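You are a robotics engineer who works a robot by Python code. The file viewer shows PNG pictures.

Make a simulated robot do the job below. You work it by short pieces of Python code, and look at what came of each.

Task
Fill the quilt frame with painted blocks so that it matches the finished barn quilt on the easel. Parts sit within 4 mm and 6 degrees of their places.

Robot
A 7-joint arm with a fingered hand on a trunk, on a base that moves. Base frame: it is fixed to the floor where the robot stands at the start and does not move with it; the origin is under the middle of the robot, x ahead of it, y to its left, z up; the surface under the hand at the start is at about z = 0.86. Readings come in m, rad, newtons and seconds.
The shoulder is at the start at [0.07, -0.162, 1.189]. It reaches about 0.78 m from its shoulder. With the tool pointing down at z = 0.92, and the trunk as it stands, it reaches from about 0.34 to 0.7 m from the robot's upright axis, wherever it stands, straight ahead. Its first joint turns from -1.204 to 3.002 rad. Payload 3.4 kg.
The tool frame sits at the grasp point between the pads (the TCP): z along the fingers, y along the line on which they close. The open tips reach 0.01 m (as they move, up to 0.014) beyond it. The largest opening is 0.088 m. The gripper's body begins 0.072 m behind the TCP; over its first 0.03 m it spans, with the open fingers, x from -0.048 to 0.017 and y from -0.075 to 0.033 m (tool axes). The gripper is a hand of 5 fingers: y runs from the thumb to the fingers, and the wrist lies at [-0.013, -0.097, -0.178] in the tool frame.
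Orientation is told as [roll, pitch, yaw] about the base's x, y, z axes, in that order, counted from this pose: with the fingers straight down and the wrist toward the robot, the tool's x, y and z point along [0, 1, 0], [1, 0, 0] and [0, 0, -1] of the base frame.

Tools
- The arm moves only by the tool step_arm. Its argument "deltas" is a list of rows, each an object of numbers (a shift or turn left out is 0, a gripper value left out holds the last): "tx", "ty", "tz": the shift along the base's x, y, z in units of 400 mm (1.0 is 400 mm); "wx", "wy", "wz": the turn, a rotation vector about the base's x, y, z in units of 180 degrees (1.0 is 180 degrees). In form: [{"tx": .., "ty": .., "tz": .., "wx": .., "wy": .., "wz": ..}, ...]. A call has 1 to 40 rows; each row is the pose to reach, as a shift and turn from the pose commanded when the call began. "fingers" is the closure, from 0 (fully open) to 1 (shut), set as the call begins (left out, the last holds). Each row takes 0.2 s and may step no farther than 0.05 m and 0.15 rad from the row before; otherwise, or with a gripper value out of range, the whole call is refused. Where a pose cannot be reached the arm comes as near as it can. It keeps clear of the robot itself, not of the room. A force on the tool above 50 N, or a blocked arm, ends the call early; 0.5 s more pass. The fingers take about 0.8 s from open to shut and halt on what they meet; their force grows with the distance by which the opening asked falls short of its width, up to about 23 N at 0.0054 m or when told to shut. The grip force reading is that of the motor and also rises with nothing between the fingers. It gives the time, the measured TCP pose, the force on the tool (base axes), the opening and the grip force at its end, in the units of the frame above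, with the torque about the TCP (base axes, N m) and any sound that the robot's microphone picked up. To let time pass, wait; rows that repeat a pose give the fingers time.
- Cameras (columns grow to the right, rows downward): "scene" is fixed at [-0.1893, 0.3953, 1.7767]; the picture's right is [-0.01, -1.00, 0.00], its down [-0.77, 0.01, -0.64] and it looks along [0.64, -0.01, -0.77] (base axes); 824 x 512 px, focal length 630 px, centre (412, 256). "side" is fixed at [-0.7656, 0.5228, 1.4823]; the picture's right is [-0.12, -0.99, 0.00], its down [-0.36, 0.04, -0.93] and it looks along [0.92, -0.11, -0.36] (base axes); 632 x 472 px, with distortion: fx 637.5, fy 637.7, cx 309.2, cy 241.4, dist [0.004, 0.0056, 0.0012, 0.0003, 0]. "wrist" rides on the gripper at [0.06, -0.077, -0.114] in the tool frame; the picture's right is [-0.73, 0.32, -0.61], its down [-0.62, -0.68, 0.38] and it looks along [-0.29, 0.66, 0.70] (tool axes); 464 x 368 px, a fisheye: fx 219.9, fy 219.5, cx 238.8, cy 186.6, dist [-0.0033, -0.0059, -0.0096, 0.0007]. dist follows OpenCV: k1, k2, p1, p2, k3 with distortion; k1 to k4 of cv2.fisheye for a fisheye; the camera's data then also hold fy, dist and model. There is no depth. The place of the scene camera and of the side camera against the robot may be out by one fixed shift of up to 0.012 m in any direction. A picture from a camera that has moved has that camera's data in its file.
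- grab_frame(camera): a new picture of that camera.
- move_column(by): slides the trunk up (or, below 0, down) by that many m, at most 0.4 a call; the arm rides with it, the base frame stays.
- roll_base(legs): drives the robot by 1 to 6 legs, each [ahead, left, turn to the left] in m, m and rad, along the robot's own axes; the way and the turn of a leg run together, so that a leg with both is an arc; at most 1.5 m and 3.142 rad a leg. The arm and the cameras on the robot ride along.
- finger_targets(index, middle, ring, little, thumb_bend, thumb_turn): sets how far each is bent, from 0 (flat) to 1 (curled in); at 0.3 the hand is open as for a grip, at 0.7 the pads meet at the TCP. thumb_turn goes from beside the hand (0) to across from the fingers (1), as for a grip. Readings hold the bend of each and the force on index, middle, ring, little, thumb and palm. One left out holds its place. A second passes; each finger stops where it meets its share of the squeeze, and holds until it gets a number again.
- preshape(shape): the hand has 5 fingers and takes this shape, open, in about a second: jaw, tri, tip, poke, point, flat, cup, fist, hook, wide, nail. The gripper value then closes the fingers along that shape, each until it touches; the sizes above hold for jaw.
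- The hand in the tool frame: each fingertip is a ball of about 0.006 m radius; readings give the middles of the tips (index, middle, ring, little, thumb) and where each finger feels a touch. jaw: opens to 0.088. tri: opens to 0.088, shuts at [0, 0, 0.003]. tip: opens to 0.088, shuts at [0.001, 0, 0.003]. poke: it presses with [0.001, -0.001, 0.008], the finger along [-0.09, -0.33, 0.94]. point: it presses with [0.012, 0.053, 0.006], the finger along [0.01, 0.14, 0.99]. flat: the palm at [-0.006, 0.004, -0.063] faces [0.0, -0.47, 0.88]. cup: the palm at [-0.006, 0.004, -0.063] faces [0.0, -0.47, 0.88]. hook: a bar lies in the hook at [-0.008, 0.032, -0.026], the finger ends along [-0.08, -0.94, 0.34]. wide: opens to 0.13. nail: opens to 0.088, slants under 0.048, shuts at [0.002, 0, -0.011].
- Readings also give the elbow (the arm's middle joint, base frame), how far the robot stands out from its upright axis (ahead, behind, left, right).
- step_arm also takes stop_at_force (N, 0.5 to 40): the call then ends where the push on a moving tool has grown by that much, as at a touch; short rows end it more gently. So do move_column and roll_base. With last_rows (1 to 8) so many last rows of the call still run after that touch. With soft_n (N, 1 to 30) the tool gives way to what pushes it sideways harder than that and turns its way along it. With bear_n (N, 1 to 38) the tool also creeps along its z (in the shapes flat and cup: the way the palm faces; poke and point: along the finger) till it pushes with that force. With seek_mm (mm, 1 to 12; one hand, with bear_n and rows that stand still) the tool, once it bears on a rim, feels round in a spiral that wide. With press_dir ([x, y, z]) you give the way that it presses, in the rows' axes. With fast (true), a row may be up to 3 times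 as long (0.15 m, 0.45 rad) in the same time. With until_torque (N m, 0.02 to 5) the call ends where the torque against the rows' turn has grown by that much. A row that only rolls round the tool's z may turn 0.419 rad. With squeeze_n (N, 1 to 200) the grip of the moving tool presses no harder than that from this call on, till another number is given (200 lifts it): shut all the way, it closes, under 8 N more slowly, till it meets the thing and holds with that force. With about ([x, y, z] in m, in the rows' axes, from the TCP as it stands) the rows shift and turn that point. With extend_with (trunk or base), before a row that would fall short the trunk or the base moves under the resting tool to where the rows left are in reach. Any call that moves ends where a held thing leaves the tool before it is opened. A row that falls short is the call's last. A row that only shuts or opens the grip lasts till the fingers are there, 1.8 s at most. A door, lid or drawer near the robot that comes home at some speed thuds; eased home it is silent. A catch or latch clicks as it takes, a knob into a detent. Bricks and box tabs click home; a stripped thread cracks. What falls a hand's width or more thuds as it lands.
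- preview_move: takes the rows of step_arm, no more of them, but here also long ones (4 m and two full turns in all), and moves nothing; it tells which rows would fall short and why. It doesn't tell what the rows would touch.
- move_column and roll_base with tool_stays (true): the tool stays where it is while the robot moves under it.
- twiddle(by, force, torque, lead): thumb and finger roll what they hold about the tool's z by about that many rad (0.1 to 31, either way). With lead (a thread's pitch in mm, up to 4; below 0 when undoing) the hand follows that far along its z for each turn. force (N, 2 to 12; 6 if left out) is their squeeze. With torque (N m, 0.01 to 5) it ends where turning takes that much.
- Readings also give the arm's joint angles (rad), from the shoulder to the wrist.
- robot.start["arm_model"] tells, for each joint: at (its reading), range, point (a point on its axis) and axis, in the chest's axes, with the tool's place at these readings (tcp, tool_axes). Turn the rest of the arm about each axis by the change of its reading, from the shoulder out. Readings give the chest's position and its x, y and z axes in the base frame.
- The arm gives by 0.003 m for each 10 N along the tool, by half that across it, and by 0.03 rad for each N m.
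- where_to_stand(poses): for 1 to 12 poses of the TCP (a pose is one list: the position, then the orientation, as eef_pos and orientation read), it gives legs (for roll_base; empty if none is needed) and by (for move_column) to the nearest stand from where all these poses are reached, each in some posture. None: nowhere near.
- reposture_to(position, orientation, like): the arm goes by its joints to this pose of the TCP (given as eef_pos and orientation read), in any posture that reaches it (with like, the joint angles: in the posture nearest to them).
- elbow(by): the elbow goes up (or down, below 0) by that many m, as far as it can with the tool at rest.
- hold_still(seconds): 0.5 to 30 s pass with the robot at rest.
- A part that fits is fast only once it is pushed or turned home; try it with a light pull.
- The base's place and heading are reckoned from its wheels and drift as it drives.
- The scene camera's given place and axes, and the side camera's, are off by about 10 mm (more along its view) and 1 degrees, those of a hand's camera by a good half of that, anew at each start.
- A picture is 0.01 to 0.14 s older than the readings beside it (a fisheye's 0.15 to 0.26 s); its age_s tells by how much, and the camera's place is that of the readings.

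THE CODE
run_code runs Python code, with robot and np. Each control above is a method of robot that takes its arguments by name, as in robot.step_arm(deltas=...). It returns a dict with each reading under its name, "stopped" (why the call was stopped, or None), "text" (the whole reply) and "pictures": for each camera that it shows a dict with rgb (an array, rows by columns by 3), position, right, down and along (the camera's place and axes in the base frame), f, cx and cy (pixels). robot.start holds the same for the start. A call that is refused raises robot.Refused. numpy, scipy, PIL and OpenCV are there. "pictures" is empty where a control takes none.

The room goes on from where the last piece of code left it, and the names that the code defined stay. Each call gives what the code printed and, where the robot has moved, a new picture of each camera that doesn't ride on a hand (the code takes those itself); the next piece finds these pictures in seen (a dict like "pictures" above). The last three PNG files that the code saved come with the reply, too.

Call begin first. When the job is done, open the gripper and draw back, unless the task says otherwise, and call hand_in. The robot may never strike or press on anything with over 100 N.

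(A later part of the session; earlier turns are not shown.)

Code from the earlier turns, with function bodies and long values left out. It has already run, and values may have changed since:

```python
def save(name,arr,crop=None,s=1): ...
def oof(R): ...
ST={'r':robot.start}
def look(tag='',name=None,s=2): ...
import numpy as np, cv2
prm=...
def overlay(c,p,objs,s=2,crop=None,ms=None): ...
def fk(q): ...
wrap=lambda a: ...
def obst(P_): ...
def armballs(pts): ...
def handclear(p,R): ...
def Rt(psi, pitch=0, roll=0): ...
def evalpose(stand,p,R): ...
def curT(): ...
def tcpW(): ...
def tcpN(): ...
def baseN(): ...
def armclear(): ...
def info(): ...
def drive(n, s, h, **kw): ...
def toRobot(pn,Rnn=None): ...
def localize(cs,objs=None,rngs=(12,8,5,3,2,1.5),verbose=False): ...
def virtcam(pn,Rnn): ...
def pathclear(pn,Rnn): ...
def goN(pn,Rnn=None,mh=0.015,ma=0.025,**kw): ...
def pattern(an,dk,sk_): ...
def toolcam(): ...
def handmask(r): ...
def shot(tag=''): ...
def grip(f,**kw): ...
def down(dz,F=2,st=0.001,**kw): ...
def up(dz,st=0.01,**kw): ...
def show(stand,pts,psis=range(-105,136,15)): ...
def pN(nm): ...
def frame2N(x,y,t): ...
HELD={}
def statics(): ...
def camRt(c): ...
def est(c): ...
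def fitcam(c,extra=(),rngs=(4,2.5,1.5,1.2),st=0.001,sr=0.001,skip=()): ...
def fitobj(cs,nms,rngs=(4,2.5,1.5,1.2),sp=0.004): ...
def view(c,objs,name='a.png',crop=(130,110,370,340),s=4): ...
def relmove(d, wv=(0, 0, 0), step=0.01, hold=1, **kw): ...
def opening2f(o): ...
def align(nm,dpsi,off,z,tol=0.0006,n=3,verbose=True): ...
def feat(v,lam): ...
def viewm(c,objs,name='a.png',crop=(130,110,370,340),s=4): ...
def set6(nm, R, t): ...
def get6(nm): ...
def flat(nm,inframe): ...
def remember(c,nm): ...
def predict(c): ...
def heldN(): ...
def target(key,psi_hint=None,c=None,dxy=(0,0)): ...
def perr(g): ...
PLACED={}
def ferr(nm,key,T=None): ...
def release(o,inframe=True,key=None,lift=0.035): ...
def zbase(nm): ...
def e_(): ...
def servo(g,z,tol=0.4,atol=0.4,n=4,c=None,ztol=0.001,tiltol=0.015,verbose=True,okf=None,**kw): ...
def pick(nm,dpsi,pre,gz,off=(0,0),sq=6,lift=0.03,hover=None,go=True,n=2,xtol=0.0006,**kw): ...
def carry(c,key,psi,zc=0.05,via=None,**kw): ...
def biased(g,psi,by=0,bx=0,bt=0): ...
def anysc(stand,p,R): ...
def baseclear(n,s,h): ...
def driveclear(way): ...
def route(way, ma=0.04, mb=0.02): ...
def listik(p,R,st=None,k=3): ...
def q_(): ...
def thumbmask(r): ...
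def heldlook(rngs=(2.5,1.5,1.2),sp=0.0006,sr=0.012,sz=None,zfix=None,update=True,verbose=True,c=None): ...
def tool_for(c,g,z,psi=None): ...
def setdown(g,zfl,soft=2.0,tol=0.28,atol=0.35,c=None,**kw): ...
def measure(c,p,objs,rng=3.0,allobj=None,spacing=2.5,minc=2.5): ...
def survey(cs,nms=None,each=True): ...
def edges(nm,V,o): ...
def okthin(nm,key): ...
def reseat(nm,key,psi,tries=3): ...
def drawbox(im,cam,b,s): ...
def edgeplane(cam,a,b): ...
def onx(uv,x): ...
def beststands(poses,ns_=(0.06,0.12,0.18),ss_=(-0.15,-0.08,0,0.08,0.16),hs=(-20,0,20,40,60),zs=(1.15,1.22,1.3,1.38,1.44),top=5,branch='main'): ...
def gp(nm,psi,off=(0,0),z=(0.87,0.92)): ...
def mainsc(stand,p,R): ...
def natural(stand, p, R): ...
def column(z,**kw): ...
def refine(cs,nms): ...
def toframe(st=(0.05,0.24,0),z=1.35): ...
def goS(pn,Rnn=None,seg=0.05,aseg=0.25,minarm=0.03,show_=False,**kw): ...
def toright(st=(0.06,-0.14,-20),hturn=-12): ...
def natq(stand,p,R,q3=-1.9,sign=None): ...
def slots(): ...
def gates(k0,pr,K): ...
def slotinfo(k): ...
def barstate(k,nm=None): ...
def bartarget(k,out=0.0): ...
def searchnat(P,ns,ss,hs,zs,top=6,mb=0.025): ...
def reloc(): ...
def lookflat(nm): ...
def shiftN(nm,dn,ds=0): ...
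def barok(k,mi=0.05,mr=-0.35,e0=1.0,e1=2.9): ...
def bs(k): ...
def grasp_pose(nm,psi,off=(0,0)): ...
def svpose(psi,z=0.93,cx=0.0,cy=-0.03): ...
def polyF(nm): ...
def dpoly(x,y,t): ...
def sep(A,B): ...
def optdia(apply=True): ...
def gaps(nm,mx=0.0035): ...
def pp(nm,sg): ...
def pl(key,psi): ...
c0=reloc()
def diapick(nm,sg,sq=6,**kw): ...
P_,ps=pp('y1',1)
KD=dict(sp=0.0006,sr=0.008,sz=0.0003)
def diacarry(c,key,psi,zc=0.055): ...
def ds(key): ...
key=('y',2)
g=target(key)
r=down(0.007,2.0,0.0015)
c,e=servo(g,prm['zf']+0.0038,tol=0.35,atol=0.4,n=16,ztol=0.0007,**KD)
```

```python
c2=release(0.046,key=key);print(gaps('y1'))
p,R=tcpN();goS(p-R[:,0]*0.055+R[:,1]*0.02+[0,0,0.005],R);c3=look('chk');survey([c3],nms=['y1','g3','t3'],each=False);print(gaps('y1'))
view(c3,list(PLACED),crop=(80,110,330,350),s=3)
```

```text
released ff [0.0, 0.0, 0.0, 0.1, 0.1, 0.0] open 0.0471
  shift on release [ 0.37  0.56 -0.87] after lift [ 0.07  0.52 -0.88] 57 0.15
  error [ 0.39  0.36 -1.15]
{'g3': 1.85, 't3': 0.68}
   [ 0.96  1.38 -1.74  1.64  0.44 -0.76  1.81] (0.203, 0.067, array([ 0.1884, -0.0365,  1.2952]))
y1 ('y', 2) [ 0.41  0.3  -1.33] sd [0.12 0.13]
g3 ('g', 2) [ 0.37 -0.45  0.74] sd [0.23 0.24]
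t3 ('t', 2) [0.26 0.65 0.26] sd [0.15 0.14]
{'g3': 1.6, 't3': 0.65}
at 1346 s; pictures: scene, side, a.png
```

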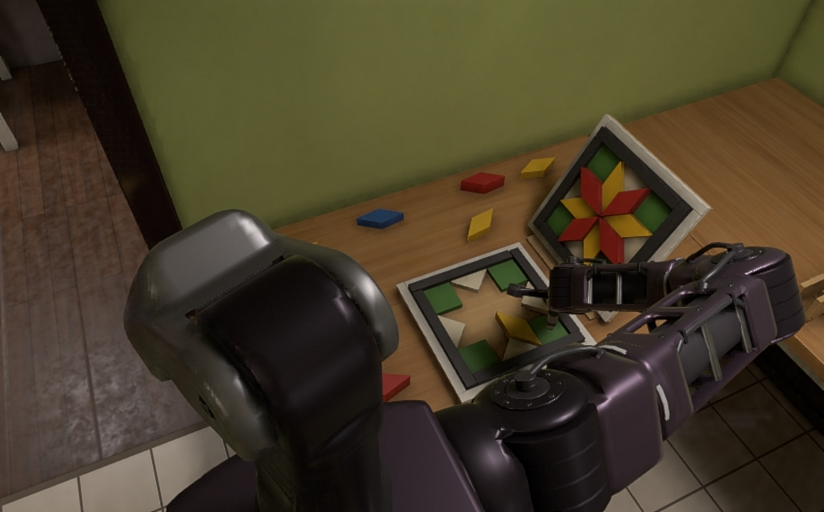

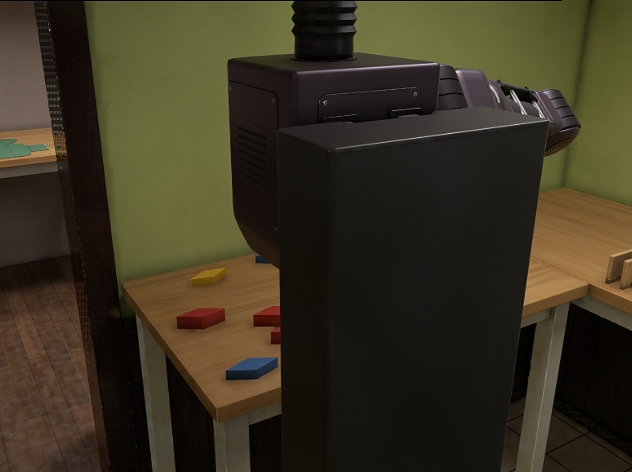

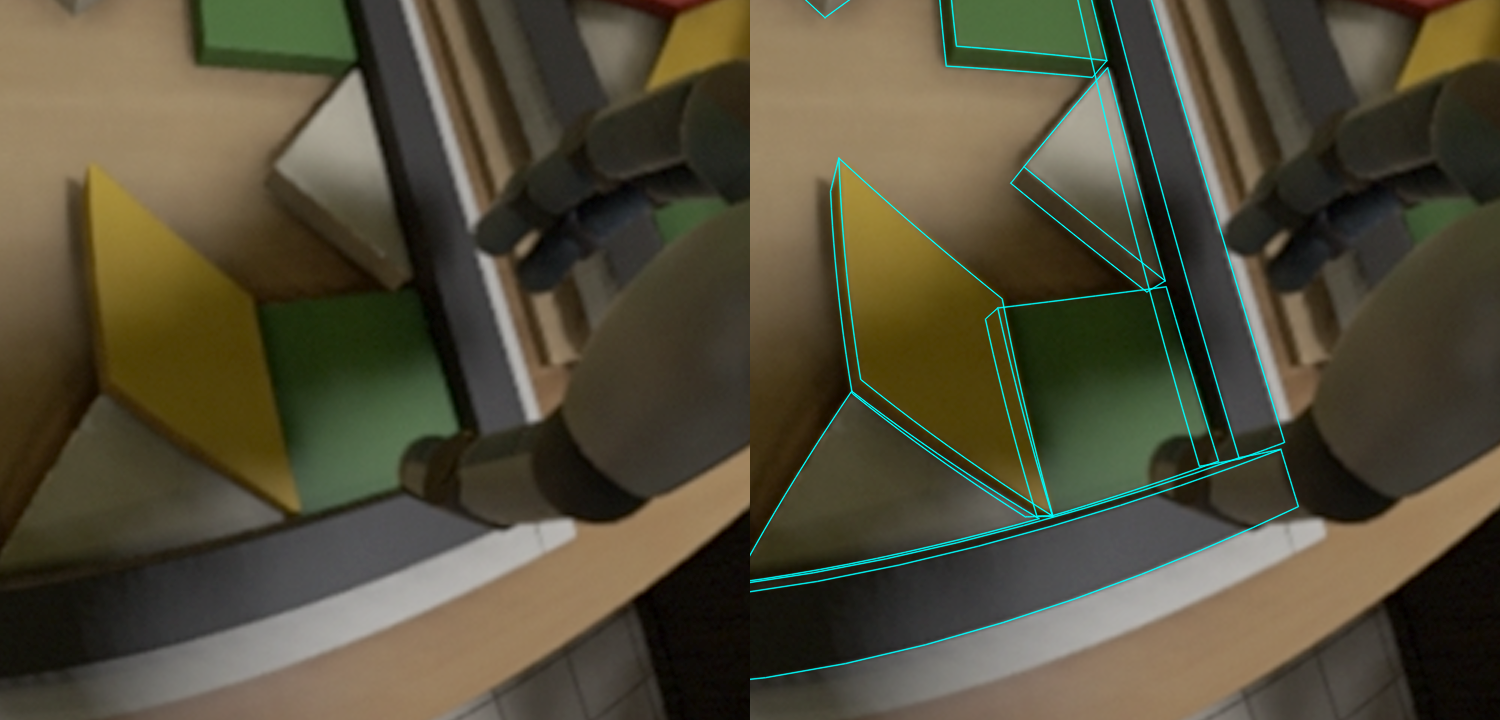

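```python
optdia()
P_,ps=pp('y2',-1)
searchnat(P_,(0.05,0.1),(0.26,0.34,0.42,0.55),(0,15,30),(1.22,1.28,1.35),top=4)
searchnat(pl(('y',1),0),(0.05,0.1),(0.26,0.34,0.42),(0,15,30),(1.28,1.35),top=4)
P_,ps=pp('y3',-1)
searchnat(P_,(0.1,0.15),(0.1,0.18,0.26),(0,15,30),(1.22,1.28,1.35),top=4)
searchnat(pl(('y',3),0),(0.05,0.1),(0.18,0.26,0.34),(0,15,30),(1.28,1.35),top=4)
```

```text
min gap 0.97 before 0.38
('r', 0) vs nominal [ 0.48 -0.31  0.11] {'t2': 1.26, 'g2': 1.36, 'y0': 1.44, 'r2': 1.7, 'y3': 1.26}
('y', 0) vs nominal [ 0.92 -0.13 -0.05] {'g1': 1.45, 't2': 1.58, 'y1': 2.29, 'r0': 1.44, 'r1': 1.39}
('r', 1) vs nominal [ 0.68 -0.22 -0.05] {'g1': 1.53, 't1': 1.23, 'y0': 1.39, 'y1': 2.13, 'r3': 1.67}
('y', 1) vs nominal [-0.42  0.42  0.26] {'t1': 1.1, 'g4': 1.96, 'r1': 2.13, 'r2': 1.12, 'y3': 1.98}
('r', 2) vs nominal [ 0.45 -0.2   0.26] {'g4': 0.98, 't3': 1.01, 'y1': 1.12, 'r0': 1.7}
('r', 3) vs nominal [ 0.18 -0.17 -0.09] {'g3': 1.25, 't4': 0.97, 'y1': 1.0, 'r1': 1.67, 'y3': 1.53}
('y', 3) vs nominal [ 0.79 -0.63  0.35] {'g2': 1.8, 't4': 1.3, 'y1': 1.98, 'r0': 1.26, 'r3': 1.53}
(np.float64(0.5599999999999999), (0.05, 0.34, 30, 1.22), array([ 1.41,  0.76, -2.  ,  0.86,  1.17, -0.71,  1.2 ]), np.float64(0.11), np.float64(0.061))
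(np.float64(0.51), (0.05, 0.26, 30, 1.22), array([ 1.39,  0.54, -1.99,  0.69,  1.21, -0.77,  1.21]), np.float64(0.11), np.float64(0.086))
(np.float64(0.49), (0.05, 0.42, 30, 1.22), array([ 1.38,  0.93, -1.95,  0.89,  1.2 , -0.64,  1.05]), np.float64(0.11), np.float64(0.055))
(np.float64(0.49), (0.1, 0.26, 30, 1.28), array([ 1.3 ,  0.62, -1.98,  0.96,  0.91, -0.79,  1.57]), np.float64(0.11), np.float64(0.041))
(np.float64(0.48), (0.05, 0.26, 0, 1.35), array([ 1.11,  0.89, -2.01,  1.8 ,  0.14, -0.84,  1.75]), np.float64(0.125), np.float64(0.086))
(np.float64(0.45999999999999996), (0.05, 0.34, 0, 1.35), array([ 1.1 ,  1.05, -2.  ,  1.72,  0.13, -0.61,  1.67]), np.float64(0.125), np.float64(0.061))
(np.float64(0.45), (0.05, 0.34, 0, 1.28), array([ 1.26,  1.18, -1.99,  1.93,  0.35, -0.71,  1.46]), np.float64(0.125), np.float64(0.061))
(np.float64(0.42), (0.05, 0.26, 15, 1.35), array([ 1.  ,  1.18, -2.  ,  1.91, -0.01, -0.85,  1.95]), np.float64(0.125), np.float64(0.086))
(np.float64(0.324), (0.1, 0.18, 0, 1.22), array([ 1.42,  0.74, -1.95,  1.13,  1.36, -0.48,  0.48]), np.float64(0.054), np.float64(0.086))
(np.float64(0.31000000000000005), (0.1, 0.18, 15, 1.22), array([ 1.41,  1.14, -1.94,  1.34,  1.21, -0.46,  0.63]), np.float64(0.052), np.float64(0.086))
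(np.float64(0.30000000000000004), (0.1, 0.1, 15, 1.28), array([ 1.29,  0.93, -1.96,  1.3 ,  0.82, -0.46,  1.11]), np.float64(0.05), np.float64(0.142))
(np.float64(0.30000000000000004), (0.15, 0.1, 30, 1.28), array([ 1.08,  1.41, -1.85,  1.67,  0.41, -0.51,  1.51]), np.float64(0.05), np.float64(0.111))
(np.float64(0.57), (0.05, 0.18, 15, 1.35), array([ 1.05,  1.17, -1.99,  1.76,  0.09, -0.72,  1.87]), np.float64(0.109), np.float64(0.126))
(np.float64(0.55), (0.05, 0.18, 0, 1.35), array([ 1.15,  0.85, -2.01,  1.64,  0.25, -0.71,  1.67]), np.float64(0.107), np.float64(0.126))
(np.float64(0.52), (0.05, 0.18, 0, 1.28), array([ 1.29,  0.96, -1.97,  1.85,  0.42, -0.82,  1.51]), np.float64(0.088), np.float64(0.126))
(np.float64(0.51), (0.05, 0.18, 30, 1.35), array([ 0.9 ,  1.43, -2.01,  1.83, -0.13, -0.7 ,  2.2 ]), np.float64(0.125), np.float64(0.126))
at 1346 s; pictures: none, as the robot has not moved
```

```python
goS((0.5,0.1,0.98),Rt(-40));goS((0.52,0.28,0.98),Rt(-10))
route([(0.05,0.28,0),(0.05,0.28,22),(0.09,0.28,22)]);c0=reloc()
column(1.28)
P_,ps=pp('y2',-1);goS((0.70,0.29,0.95),Rt(ps),show_=True);c0=reloc()
goS((*P_[0][0][:2],0.93),Rt(ps),show_=True)
c=look('b');refine([c0,c],['y2'])
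c=diapick('y2',-1);info()
view(c,['y2'],crop=(130,110,370,340),s=3)
```

```text
[ 1.09  1.17 -1.69  1.96  0.47 -1.23  1.85] (0.296, 0.231, array([ 0.2492, -0.0112,  1.2771]))
   [ 1.16  0.82 -1.76  2.01  0.41 -1.27  1.68] (0.305, 0.33, array([0.3298, 0.0568, 1.2504]))
route clearance 0.193 0.041 tcp z 0.982
stand 71 [np.float64(0.0046), np.float64(0.0255), np.float64(0.0545)] med 0.16 n 463 inl 0.94
t 1360.0 tcpN [0.5798 0.3199 0.9811] rpy [ 0.2  0.2 12.2] F [0.0, 0.3, 0.8] open 0.0471 ff [0.0, 0.0, 0.0, 0.0, 0.0, 0.0] q [1.154, 0.817, -1.756, 2.011, 0.408, -1.269, 1.677] clear (0.269, 0.272, array([0.4884, 0.0425, 1.2511])) base [ 0.093  0.28  22.006  1.35 ]
   [ 1.18  0.82 -1.7   1.9   0.49 -1.28  1.67] (0.24, 0.232, array([0.4909, 0.0438, 1.1867]))
   [ 1.24  0.8  -1.68  1.78  0.59 -1.28  1.66] (0.251, 0.191, array([0.4973, 0.0504, 1.1984]))
   [ 1.26  0.77 -1.64  1.62  0.66 -1.3   1.64] (0.251, 0.153, array([0.5034, 0.0625, 1.2022]))
stand 71 [np.float64(0.0036), np.float64(0.0263), np.float64(0.0534)] med 0.194 n 285 inl 0.94
t 1365.3 tcpN [0.6984 0.2899 0.9488] rpy [ -0.3   0.2 -10. ] F [0.3, 0.3, 0.5] open 0.0471 ff [0.0, 0.1, 0.0, 0.0, 0.0, 0.0] q [1.258, 0.766, -1.635, 1.621, 0.656, -1.297, 1.637] clear (0.251, 0.153, array([0.5027, 0.0637, 1.2018])) base [ 0.093  0.282 21.944  1.279]
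   [ 1.25  0.71 -1.62  1.44  0.68 -1.2   1.55] (0.219, 0.119, array([0.5061, 0.079 , 1.1981]))
   [ 1.25  0.64 -1.6   1.23  0.73 -1.11  1.43] (0.184, 0.086, array([0.5101, 0.1002, 1.1949]))
   [ 1.24  0.54 -1.57  0.95  0.79 -0.99  1.28] (0.149, 0.05, array([0.5127, 0.1314, 1.1884]))
refine 0.17 {'y2': [-0.1, 0.2, 0.5]}
  aligned [ 0.8 -0.1 -0.5] [ 0.  -0.2 -0.1]
  at grasp 1 [0.4 0.2 0.1] ff [0.0, 0.0, 0.0, 0.0, 0.0, 0.0]
  closed 0.0331 [3.1, 3.1, 0.0, 0.0, 6.3, 0.0] moved [-1.2 -0.1  0.3] 55 0.22 touch [[0.0074, 0.0176, 0.0042], [-0.0059, 0.0163, 0.0031], None, None, [-0.0002, -0.0204, 0.0024]]
held y2 cam 45 0.16 obj 34 0.38 slip(tool) [ 0.3 -0.1  0.1] [-0.   0.2  0.5] in tool [ 4.7 -1.3 20.3] pose [  0.8007   0.2922 102.5856] z 0.8935 tilt [-0.2 -0.3] ff [3.1, 3.2, 0.1, 0.0, 6.3, 0.0] open 0.0326
t 1382.7 tcpN [0.802  0.2867 0.9135] rpy [-0.   0.1 -9.5] F [0.1, -0.1, -0.2] open 0.0326 ff [3.1, 3.2, 0.1, 0.0, 6.3, 0.0] q [1.227, 0.52, -1.593, 0.906, 0.794, -0.944, 1.276] clear (0.149, 0.049, array([0.5109, 0.1359, 1.1823])) base [ 0.093  0.282 21.941  1.279]
at 1383 s; pictures: scene, side, a.png
```

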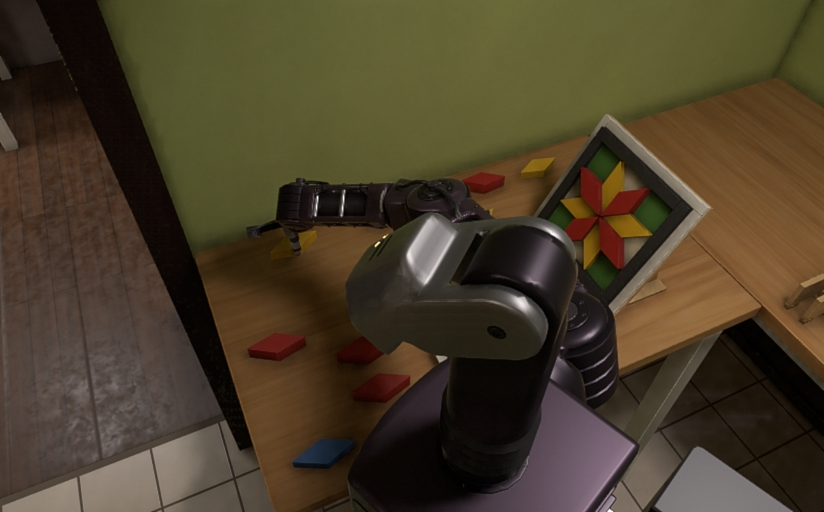

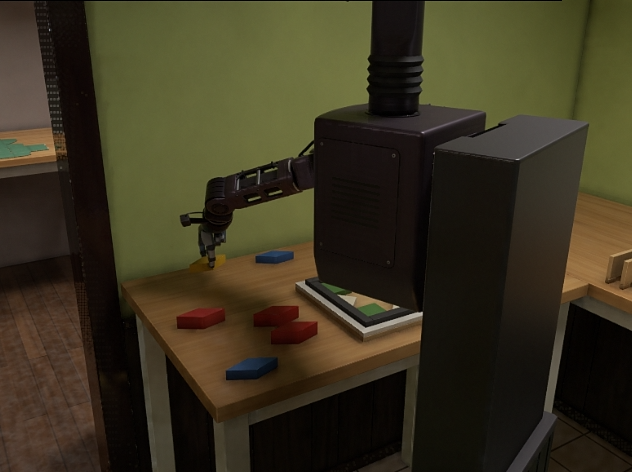

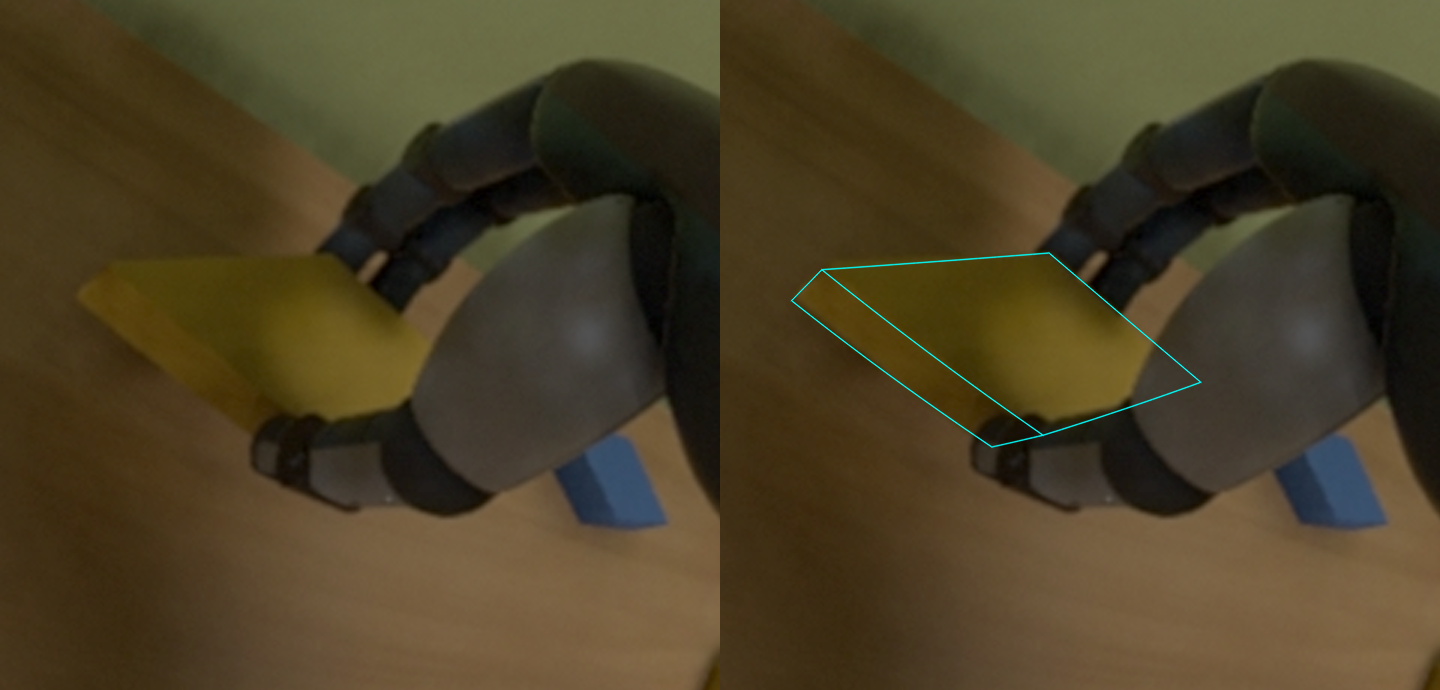

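```python
goS((0.70,0.25,0.95),Rt(-5));column(1.35)
route([(0.06,0.28,22),(0.06,0.28,8)])
c=reloc();c=heldlook(rngs=(4,2.5,1.5,1.2),sp=0.001,sr=0.02)
key=('y',1)
c=diacarry(c,key,0)
c=heldlook(rngs=(4,2.5,1.5,1.2),sp=0.001,sr=0.02)
view(c,['y2'],crop=(130,110,370,340),s=3)
```

```text
[ 1.27  0.9  -1.66  1.68  0.65 -1.18  1.54] (0.235, 0.15, array([0.4899, 0.0248, 1.2123]))
route clearance 0.147 0.038 tcp z 1.021
stand 73 [np.float64(0.0036), np.float64(0.025), np.float64(0.0514)] med 0.164 n 533 inl 0.93
t 1390.3 tcpN [0.6458 0.1035 1.023 ] rpy [  0.   -0.2 -18.9] F [-0.1, 0.5, 0.2] open 0.0321 ff [3.1, 3.1, 0.0, 0.1, 6.1, 0.0] q [1.274, 0.899, -1.66, 1.688, 0.66, -1.176, 1.543] clear (0.209, 0.206, array([ 0.3848, -0.0647,  1.2807])) base [0.055 0.277 7.907 1.347]
held y2 cam 527 0.15 obj 62 0.1 slip(tool) [-0.3 -0.3 -0.3] [-0.3  0.3  0.1] in tool [ 4.4 -1.5 19.9] pose [ 0.6445  0.108  93.1848] z 1.001 tilt [-0.8 -0.5] ff [3.1, 3.1, 0.0, 0.1, 6.2, 0.1] open 0.0321
   [ 1.01  1.24 -1.79  2.06  0.21 -0.9   1.59] (0.186, 0.186, array([ 0.2931, -0.1392,  1.2736]))
stand 73 [np.float64(0.005), np.float64(0.0246), np.float64(0.0534)] med 0.324 n 1117 inl 0.75
t 1395.9 tcpN [0.5013 0.0573 0.9461] rpy [-0.7  0.1  0.9] F [0.5, 0.7, -0.1] open 0.032 ff [3.0, 3.2, 0.0, 0.0, 6.2, 0.1] q [1.007, 1.244, -1.794, 2.058, 0.208, -0.895, 1.592] clear (0.185, 0.185, array([ 0.2944, -0.1406,  1.2736])) base [0.056 0.276 8.021 1.347]
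held y2 cam 1053 0.26 obj 64 0.16 slip(tool) [ 0.1 -0.1 -0. ] [ 0.   0.2 -0. ] in tool [ 4.5 -1.6 19.9] pose [  0.4977   0.0615 113.0997] z 0.9262 tilt [-0.4  0. ] ff [3.1, 3.0, 0.0, 0.0, 6.1, 0.0] open 0.032
held y2 cam 1061 0.25 obj 60 0.17 slip(tool) [ 0.  -0.1 -0.1] [ 0.2  0.2 -0.1] in tool [ 4.5 -1.7 19.7] pose [  0.4976   0.0615 113.1705] z 0.9262 tilt [-0.3 -0.2] ff [3.1, 3.1, 0.1, 0.0, 6.2, 0.1] open 0.032
at 1397 s; pictures: scene, side, a.png
```

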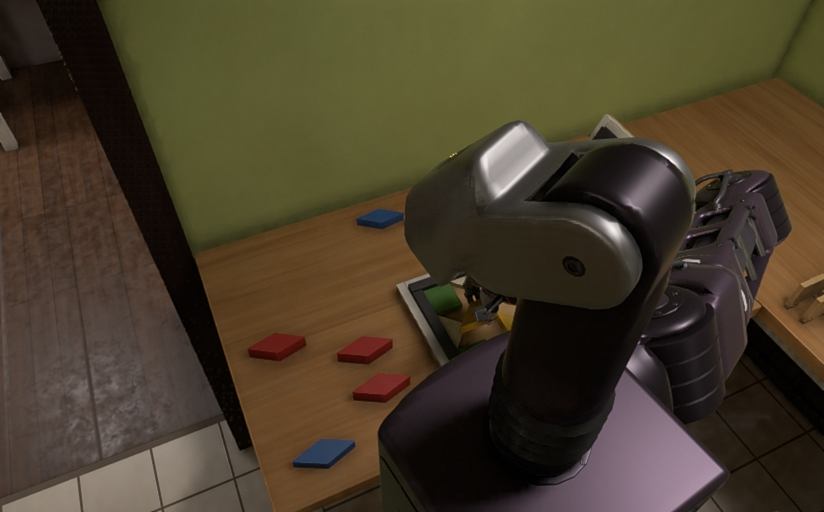

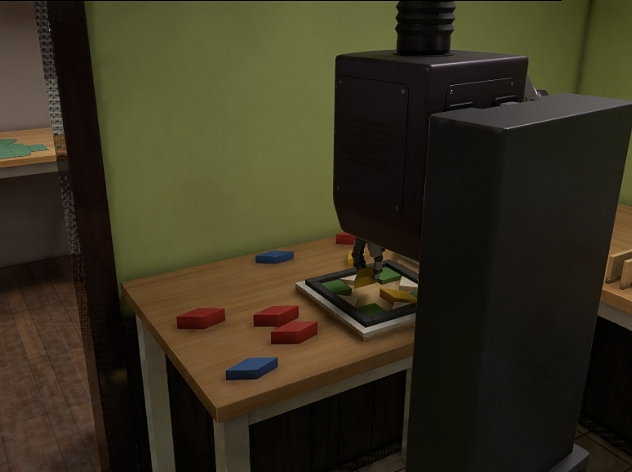

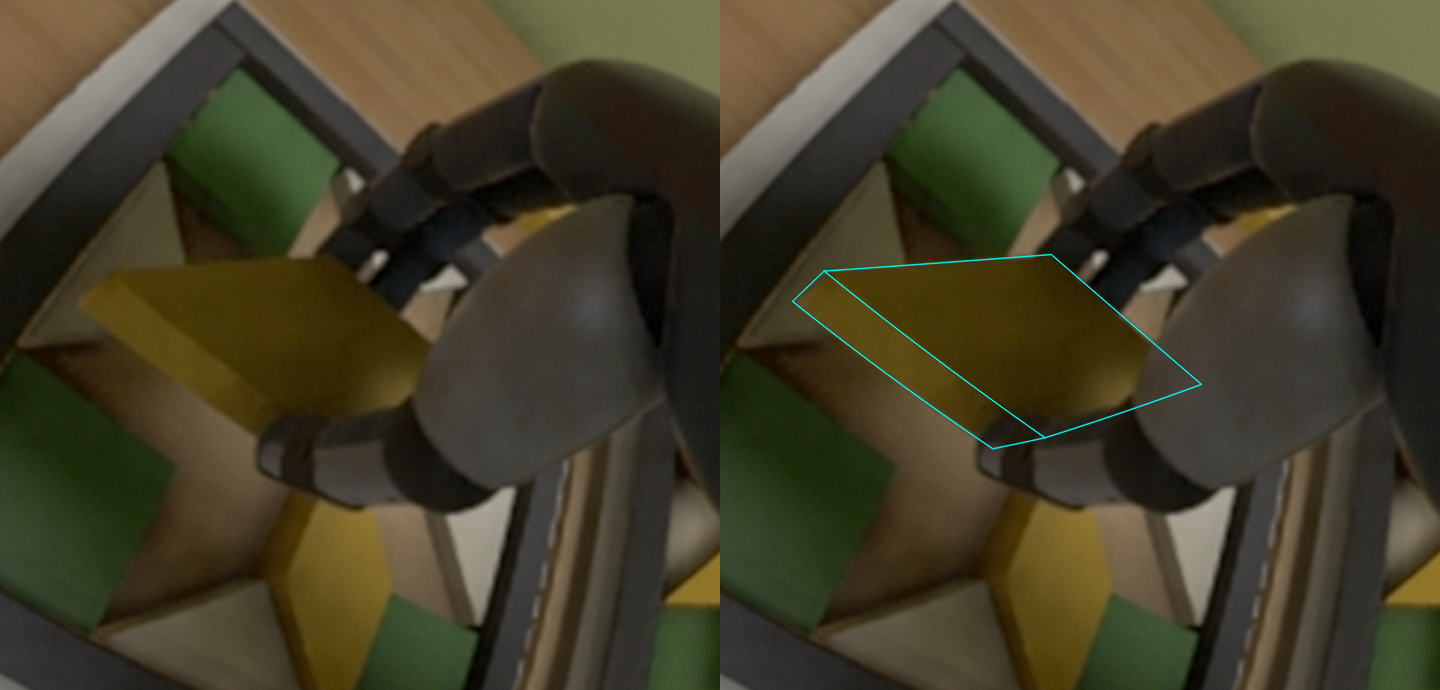

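```python
g=target(key)
c,e=servo(g,prm['zf']+0.026,tol=0.8,atol=0.8,n=5,c=c,**KD);ds(key)
c,e=servo(g,prm['zf']+0.0135,tol=0.5,atol=0.5,n=10,**KD);ds(key);info()
print(fitcam(c)['med'])
view(c,['y2','Fo','Fi']+list(PLACED),crop=(60,60,370,360),s=2.5)
```

```text
servo 3 (-0.70 -1.60 0.46|29.8) (0.59 -0.96 -0.08|-1.1) (0.12 -0.19 0.02|0.2) tilt [ 0.2 -0.3] F [-0.12, 0.12, -0.34] in tool [ 4.2 -1.5 19.8]
   err [ 0.12 -0.19  0.02] z 26.2 tilt [ 0.2 -0.3] {'t1': 1.15, 'g4': 2.08} ff [3.2, 3.3, 0.1, 0.1, 6.5, 0.0]
  servo 2 (0.11 -0.16 0.03|12.7) (-0.43 0.52 -0.35|0.3) tilt [-0.4  0.1] F [0.07, -0.2, -0.57] in tool [ 4.5 -1.4 19.8]
   err [-0.43  0.52 -0.35] z 13.8 tilt [-0.4  0.1] {'t1': 1.0, 'g4': 1.49} ff [3.3, 3.6, 0.0, 0.0, 6.8, 0.0]
t 1402.3 tcpN [0.5007 0.0584 0.9057] rpy [-1.4 -0.4  0.5] F [1.4, -0.4, 0.1] open 0.0333 ff [3.3, 3.6, 0.0, 0.0, 6.8, 0.0] q [0.899, 1.155, -1.782, 1.937, 0.086, -0.874, 1.688] clear (0.173, 0.175, array([ 0.3037, -0.1268,  1.2478])) base [0.056 0.276 8.021 1.347]
0.2759148459274916
at 1402 s; pictures: scene, side, a.png
```

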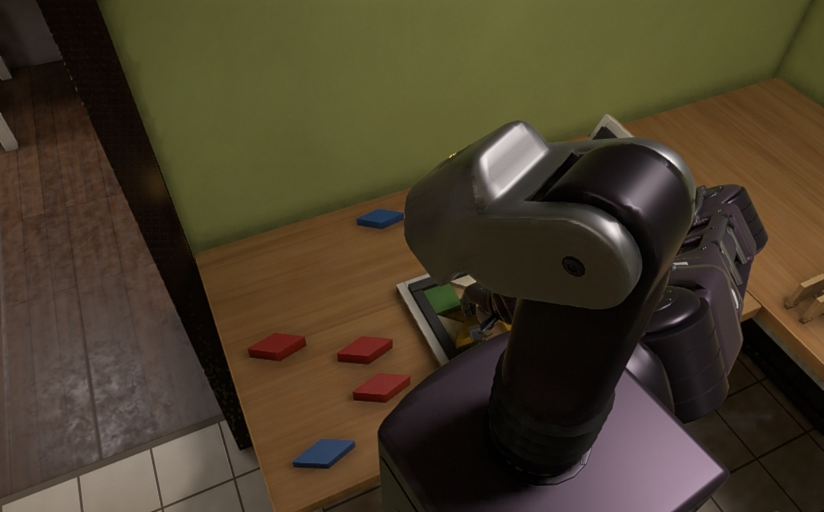

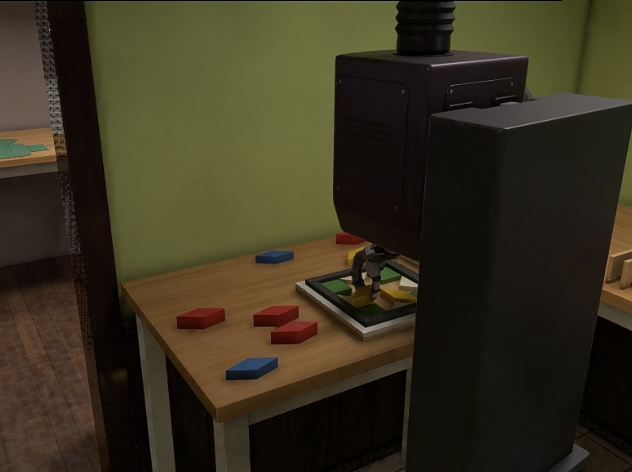

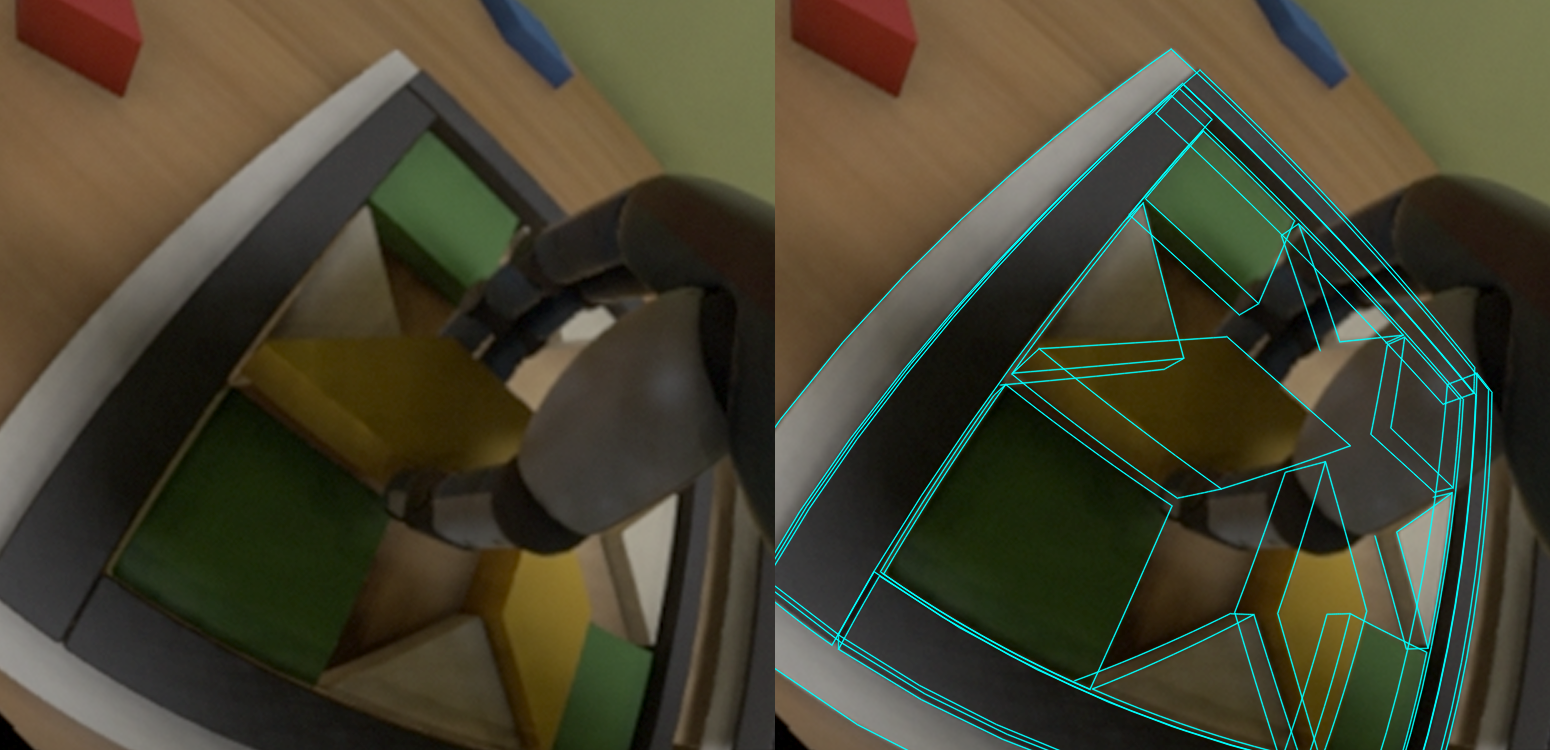

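```python
c=heldlook(rngs=(5,3.5,2.5,1.5,1.2),sp=0.002,sr=0.04);ds(key)
ms=measure(ST['ch'],prm,['y2'],3.0)
cr=(135,175,305,285);s=5
a=overlay(c,prm,[],s,cr);b=overlay(c,prm,['y2'],s,cr).copy()
for m in ms:
    for q,w_ in zip(m['q'],m['w']): cv2.circle(b,tuple(np.round((q-[cr[0],cr[1]]+0.5)*s).astype(int)),2,(255,0,int(255*w_)),-1)
a=np.clip(a*1.7,0,255).astype(np.uint8)
save('a.png',np.vstack([a,b]))
```

```text
held y2 cam 993 0.26 obj 69 0.28 slip(tool) [ 0.2 -0.3 -0.3] [ 1.4 -0.2  0.6] in tool [ 4.7 -1.7 19.6] pose [  0.4976   0.0638 111.7564] z 0.8845 tilt [ 0.9 -0.2] ff [3.3, 3.5, 0.0, 0.1, 6.7, 0.1] open 0.0336
   err [-0.64  0.69 -0.95] z 14.1 tilt [ 0.9 -0.2] {'t1': 0.56, 'g4': 1.19} ff [3.3, 3.5, 0.0, 0.1, 6.7, 0.1]
at 1403 s; pictures: scene, side, a.png
```

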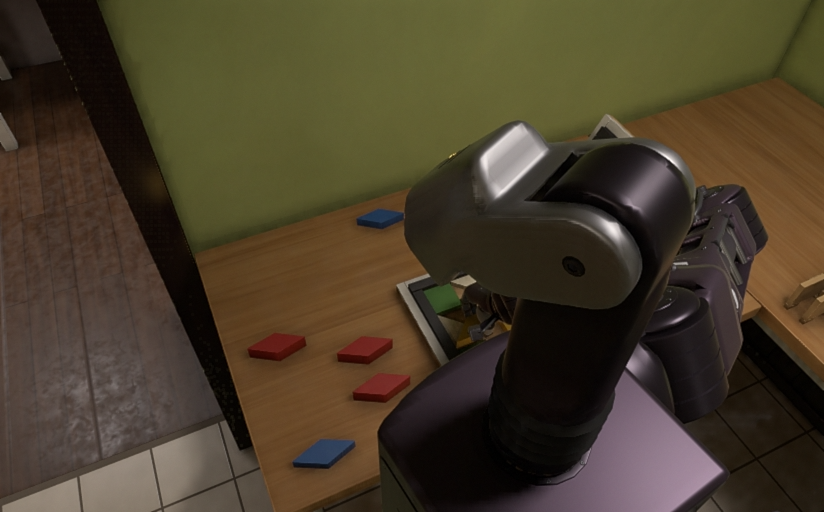

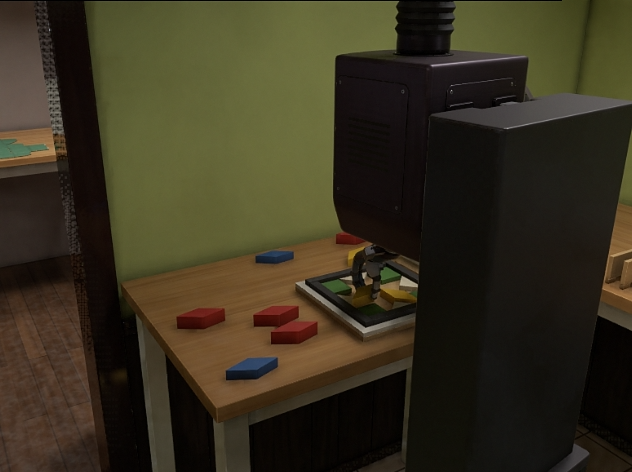

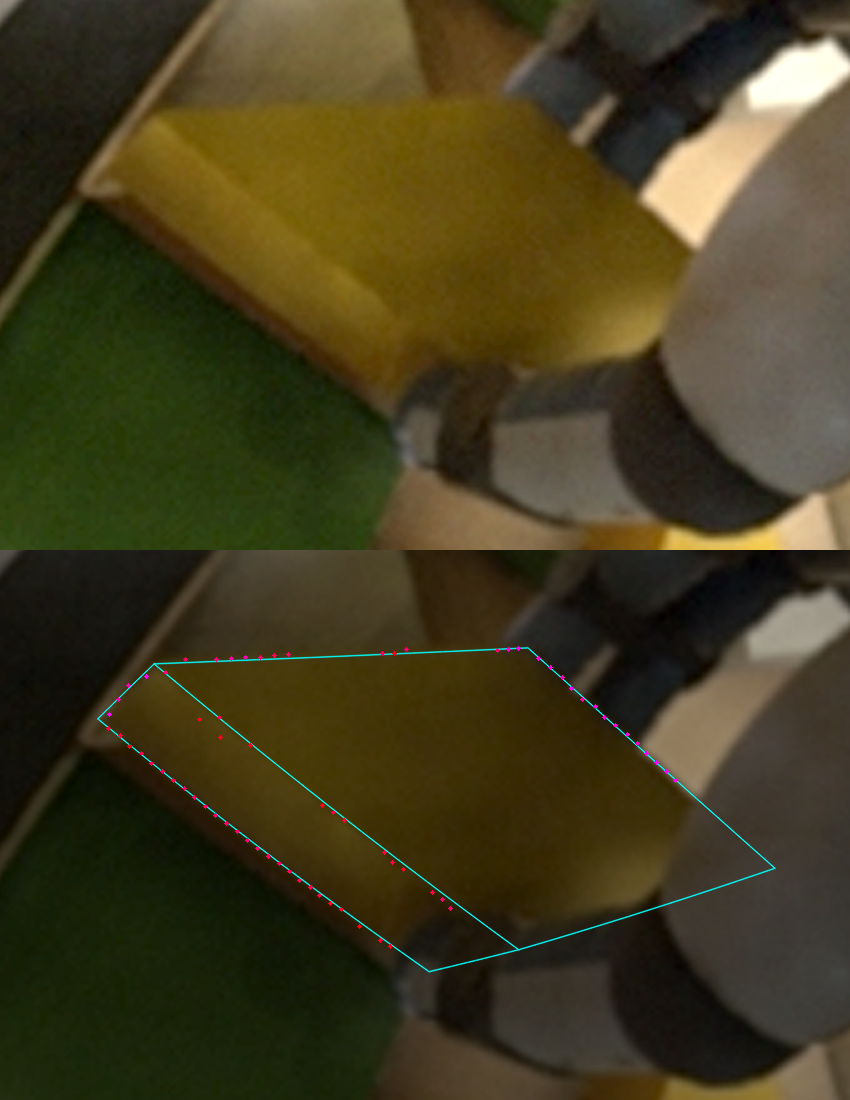

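```python
KD=dict(rngs=(3.5,2.5,1.5,1.2),sp=0.001,sr=0.02,sz=0.0004)
c,e=servo(g,prm['zf']+0.0135,tol=0.5,atol=0.6,n=8,tiltol=0.025,**KD);ds(key)
r=down(0.007,2.0,0.0015);print(r['stopped']);c=heldlook(**KD);ds(key)
grip(1.0,squeeze_n=2.5)
c,e=servo(g,prm['zf']+0.0038,tol=0.35,atol=0.45,n=16,ztol=0.0007,tiltol=0.025,**KD);ds(key)
def zoomfit(c,nm,others=(),cr=(135,160,315,300),s=4.5):
    a=overlay(c,prm,[],s,cr);b=overlay(c,prm,[nm]+list(others),s,cr).copy()
    for m in measure(ST['ch'] if HELD else c,prm,[nm],2.0):
        for q,w_ in zip(m['q'],m['w']): cv2.circle(b,tuple(np.round((q-[cr[0],cr[1]]+0.5)*s).astype(int)),2,(255,0,int(255*w_)),-1)
    save('a.png',np.hstack([np.clip(a*1.5,0,255).astype(np.uint8),b]))
zoomfit(c,'y2',['g4','t1'])
```

```text
servo 2 (-0.88 0.61 -0.45|0.7) (-0.06 0.01 0.33|0.0) tilt [-0.1  0.1] F [0.04, 0.25, -0.62] in tool [ 4.9 -1.8 19.4]
   err [-0.06  0.01  0.33] z 13.5 tilt [-0.1  0.1] {'t1': 1.1, 'g4': 1.69} ff [3.3, 3.5, 0.1, 0.1, 6.8, 0.0]
None
held y2 cam 991 0.28 obj 66 0.28 slip(tool) [-0.3 -0.2 -0.1] [-1.  -0.5 -0.8] in tool [ 4.6 -2.  19.3] pose [  0.4976   0.0624 113.8307] z 0.8774 tilt [-0.9  1. ] ff [2.9, 3.6, 0.1, 0.0, 6.6, 0.0] open 0.033
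   err [-0.63 -0.7   1.12] z 7.0 tilt [-0.9  1. ] {'t1': 1.9, 'g4': 0.49, 'y1': 3.43} ff [2.9, 3.6, 0.1, 0.0, 6.6, 0.0]
  servo 10 (0.43 0.15 -0.24|0.0) (0.78 0.36 -0.14|-0.3) (1.32 0.20 0.19|0.2) (-0.13 0.54 0.29|0.2) (0.81 0.59 0.26|-0.3) (0.15 0.29 -0.27|-0.3) tilt [-0.2 -0.1] F [0.31, 0.19, 0.18] in tool [ 5.7 -2.  19.2]
   err [ 0.15  0.29 -0.27] z 3.5 tilt [-0.2 -0.1] {'t1': 0.81, 'g4': 2.08} ff [2.0, 1.3, 0.0, 0.1, 3.4, 0.0]
at 1417 s; pictures: scene, side, a.png
```

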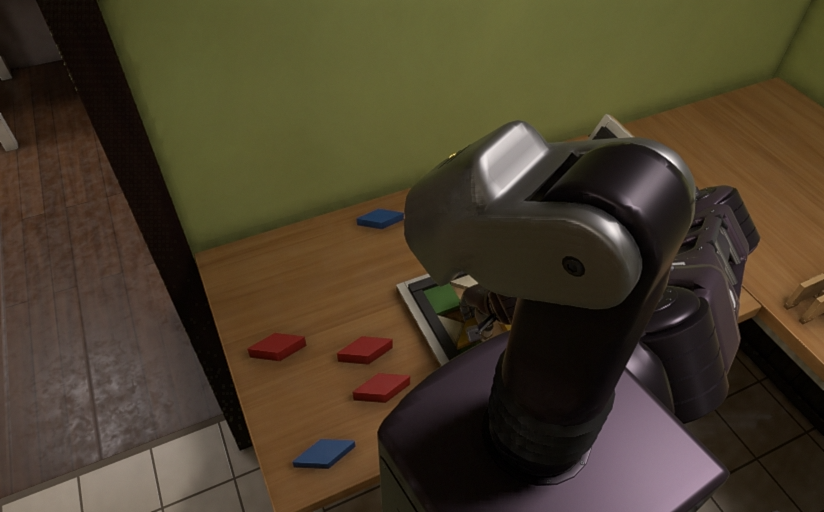

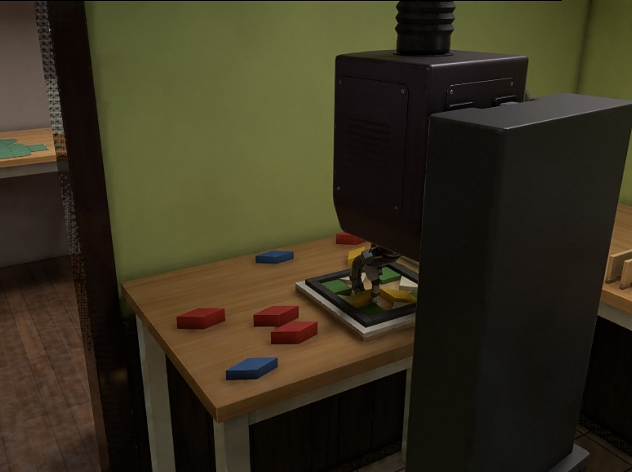

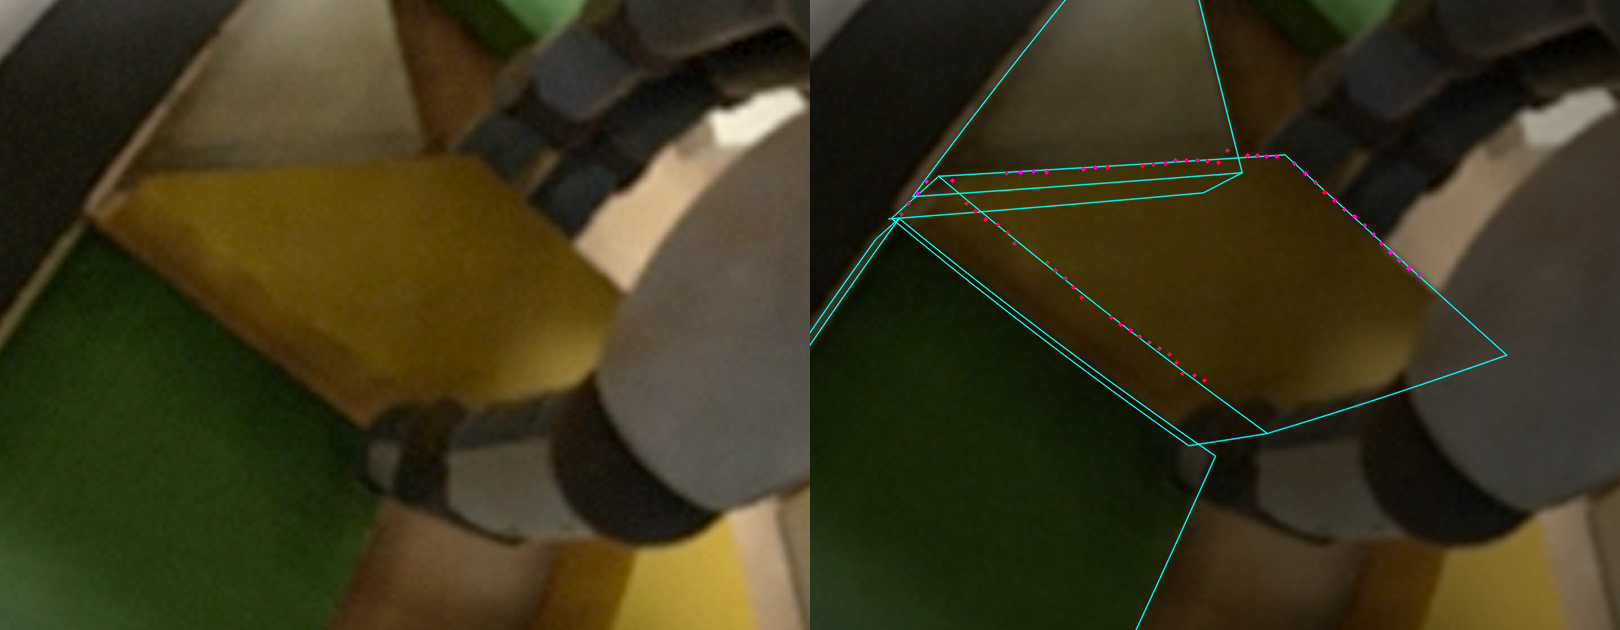

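```python
def check(nms,dx=-0.055,dy=0.02,dz=0.005):
    p,R=tcpN();R=Rt(np.degrees(oof(R)[2]));goS(p+R[:,0]*dx+R[:,1]*dy+[0,0,dz],R);c3=look('chk');survey([c3],nms=nms,each=False);print(gaps(nms[0]))
    view(c3,list(PLACED),crop=(80,110,330,350),s=3);return c3
c2=release(0.046,key=key);print(gaps('y2'))
c3=check(['y2','g4','t1','y1','t3'])
optdia()
```

```text
released ff [0.0, 0.0, 0.0, 0.0, 0.0, 0.0] open 0.0477
  shift on release [ 0.5  -1.03  0.58] after lift [ 0.4  -0.71  0.54] 72 0.2
  error [ 0.55 -0.42  0.27]
{'t1': 0.97, 'g4': 2.36}
   [ 0.99  1.3  -1.78  1.87  0.25 -0.65  1.52] (0.169, 0.129, array([ 0.2807, -0.1499,  1.2823]))
y2 ('y', 1) [ 0.62 -1.19 -0.2 ] sd [0.14 0.12]
g4 ('g', 1) [-0.54 -1.21  0.59] sd [0.11 0.11]
t1 ('t', 1) [ 0.62 -0.48  0.33] sd [0.18 0.15]
y1 ('y', 2) [ 0.28  0.1  -0.97] sd [0.14 0.14]
t3 ('t', 2) [0.02 0.21 0.31] sd [0.12 0.19]
{'t1': 1.88, 'g4': 2.32, 'y1': 2.8}
min gap 0.99 before 0.18
('r', 0) vs nominal [ 0.54 -0.16 -0.05] {'t2': 1.23, 'g2': 1.39, 'y2': 2.49, 'y0': 1.38, 'r2': 1.73, 'y3': 1.31}
('y', 0) vs nominal [ 0.96 -0.06 -0.06] {'g1': 1.39, 't2': 1.59, 'y1': 2.25, 'y2': 2.88, 'r0': 1.38, 'r1': 1.4}
('r', 1) vs nominal [ 0.71 -0.16 -0.06] {'g1': 1.51, 't1': 1.26, 'y2': 1.69, 'y0': 1.4, 'r3': 1.84}
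('r', 2) vs nominal [ 0.05 -0.48  0.21] {'g4': 1.03, 't3': 0.99, 'y1': 1.11, 'y2': 1.07, 'r0': 1.73}
('r', 3) vs nominal [ 0.14 -0.15  0.04] {'g3': 1.31, 't4': 1.03, 'y1': 1.09, 'y2': 1.87, 'r1': 1.84, 'y3': 1.77}
('y', 3) vs nominal [ 0.82 -0.54  0.29] {'g2': 1.75, 't4': 1.34, 'y1': 3.2, 'y2': 1.62, 'r0': 1.31, 'r3': 1.77}
at 1424 s; pictures: scene, side, a.png
```

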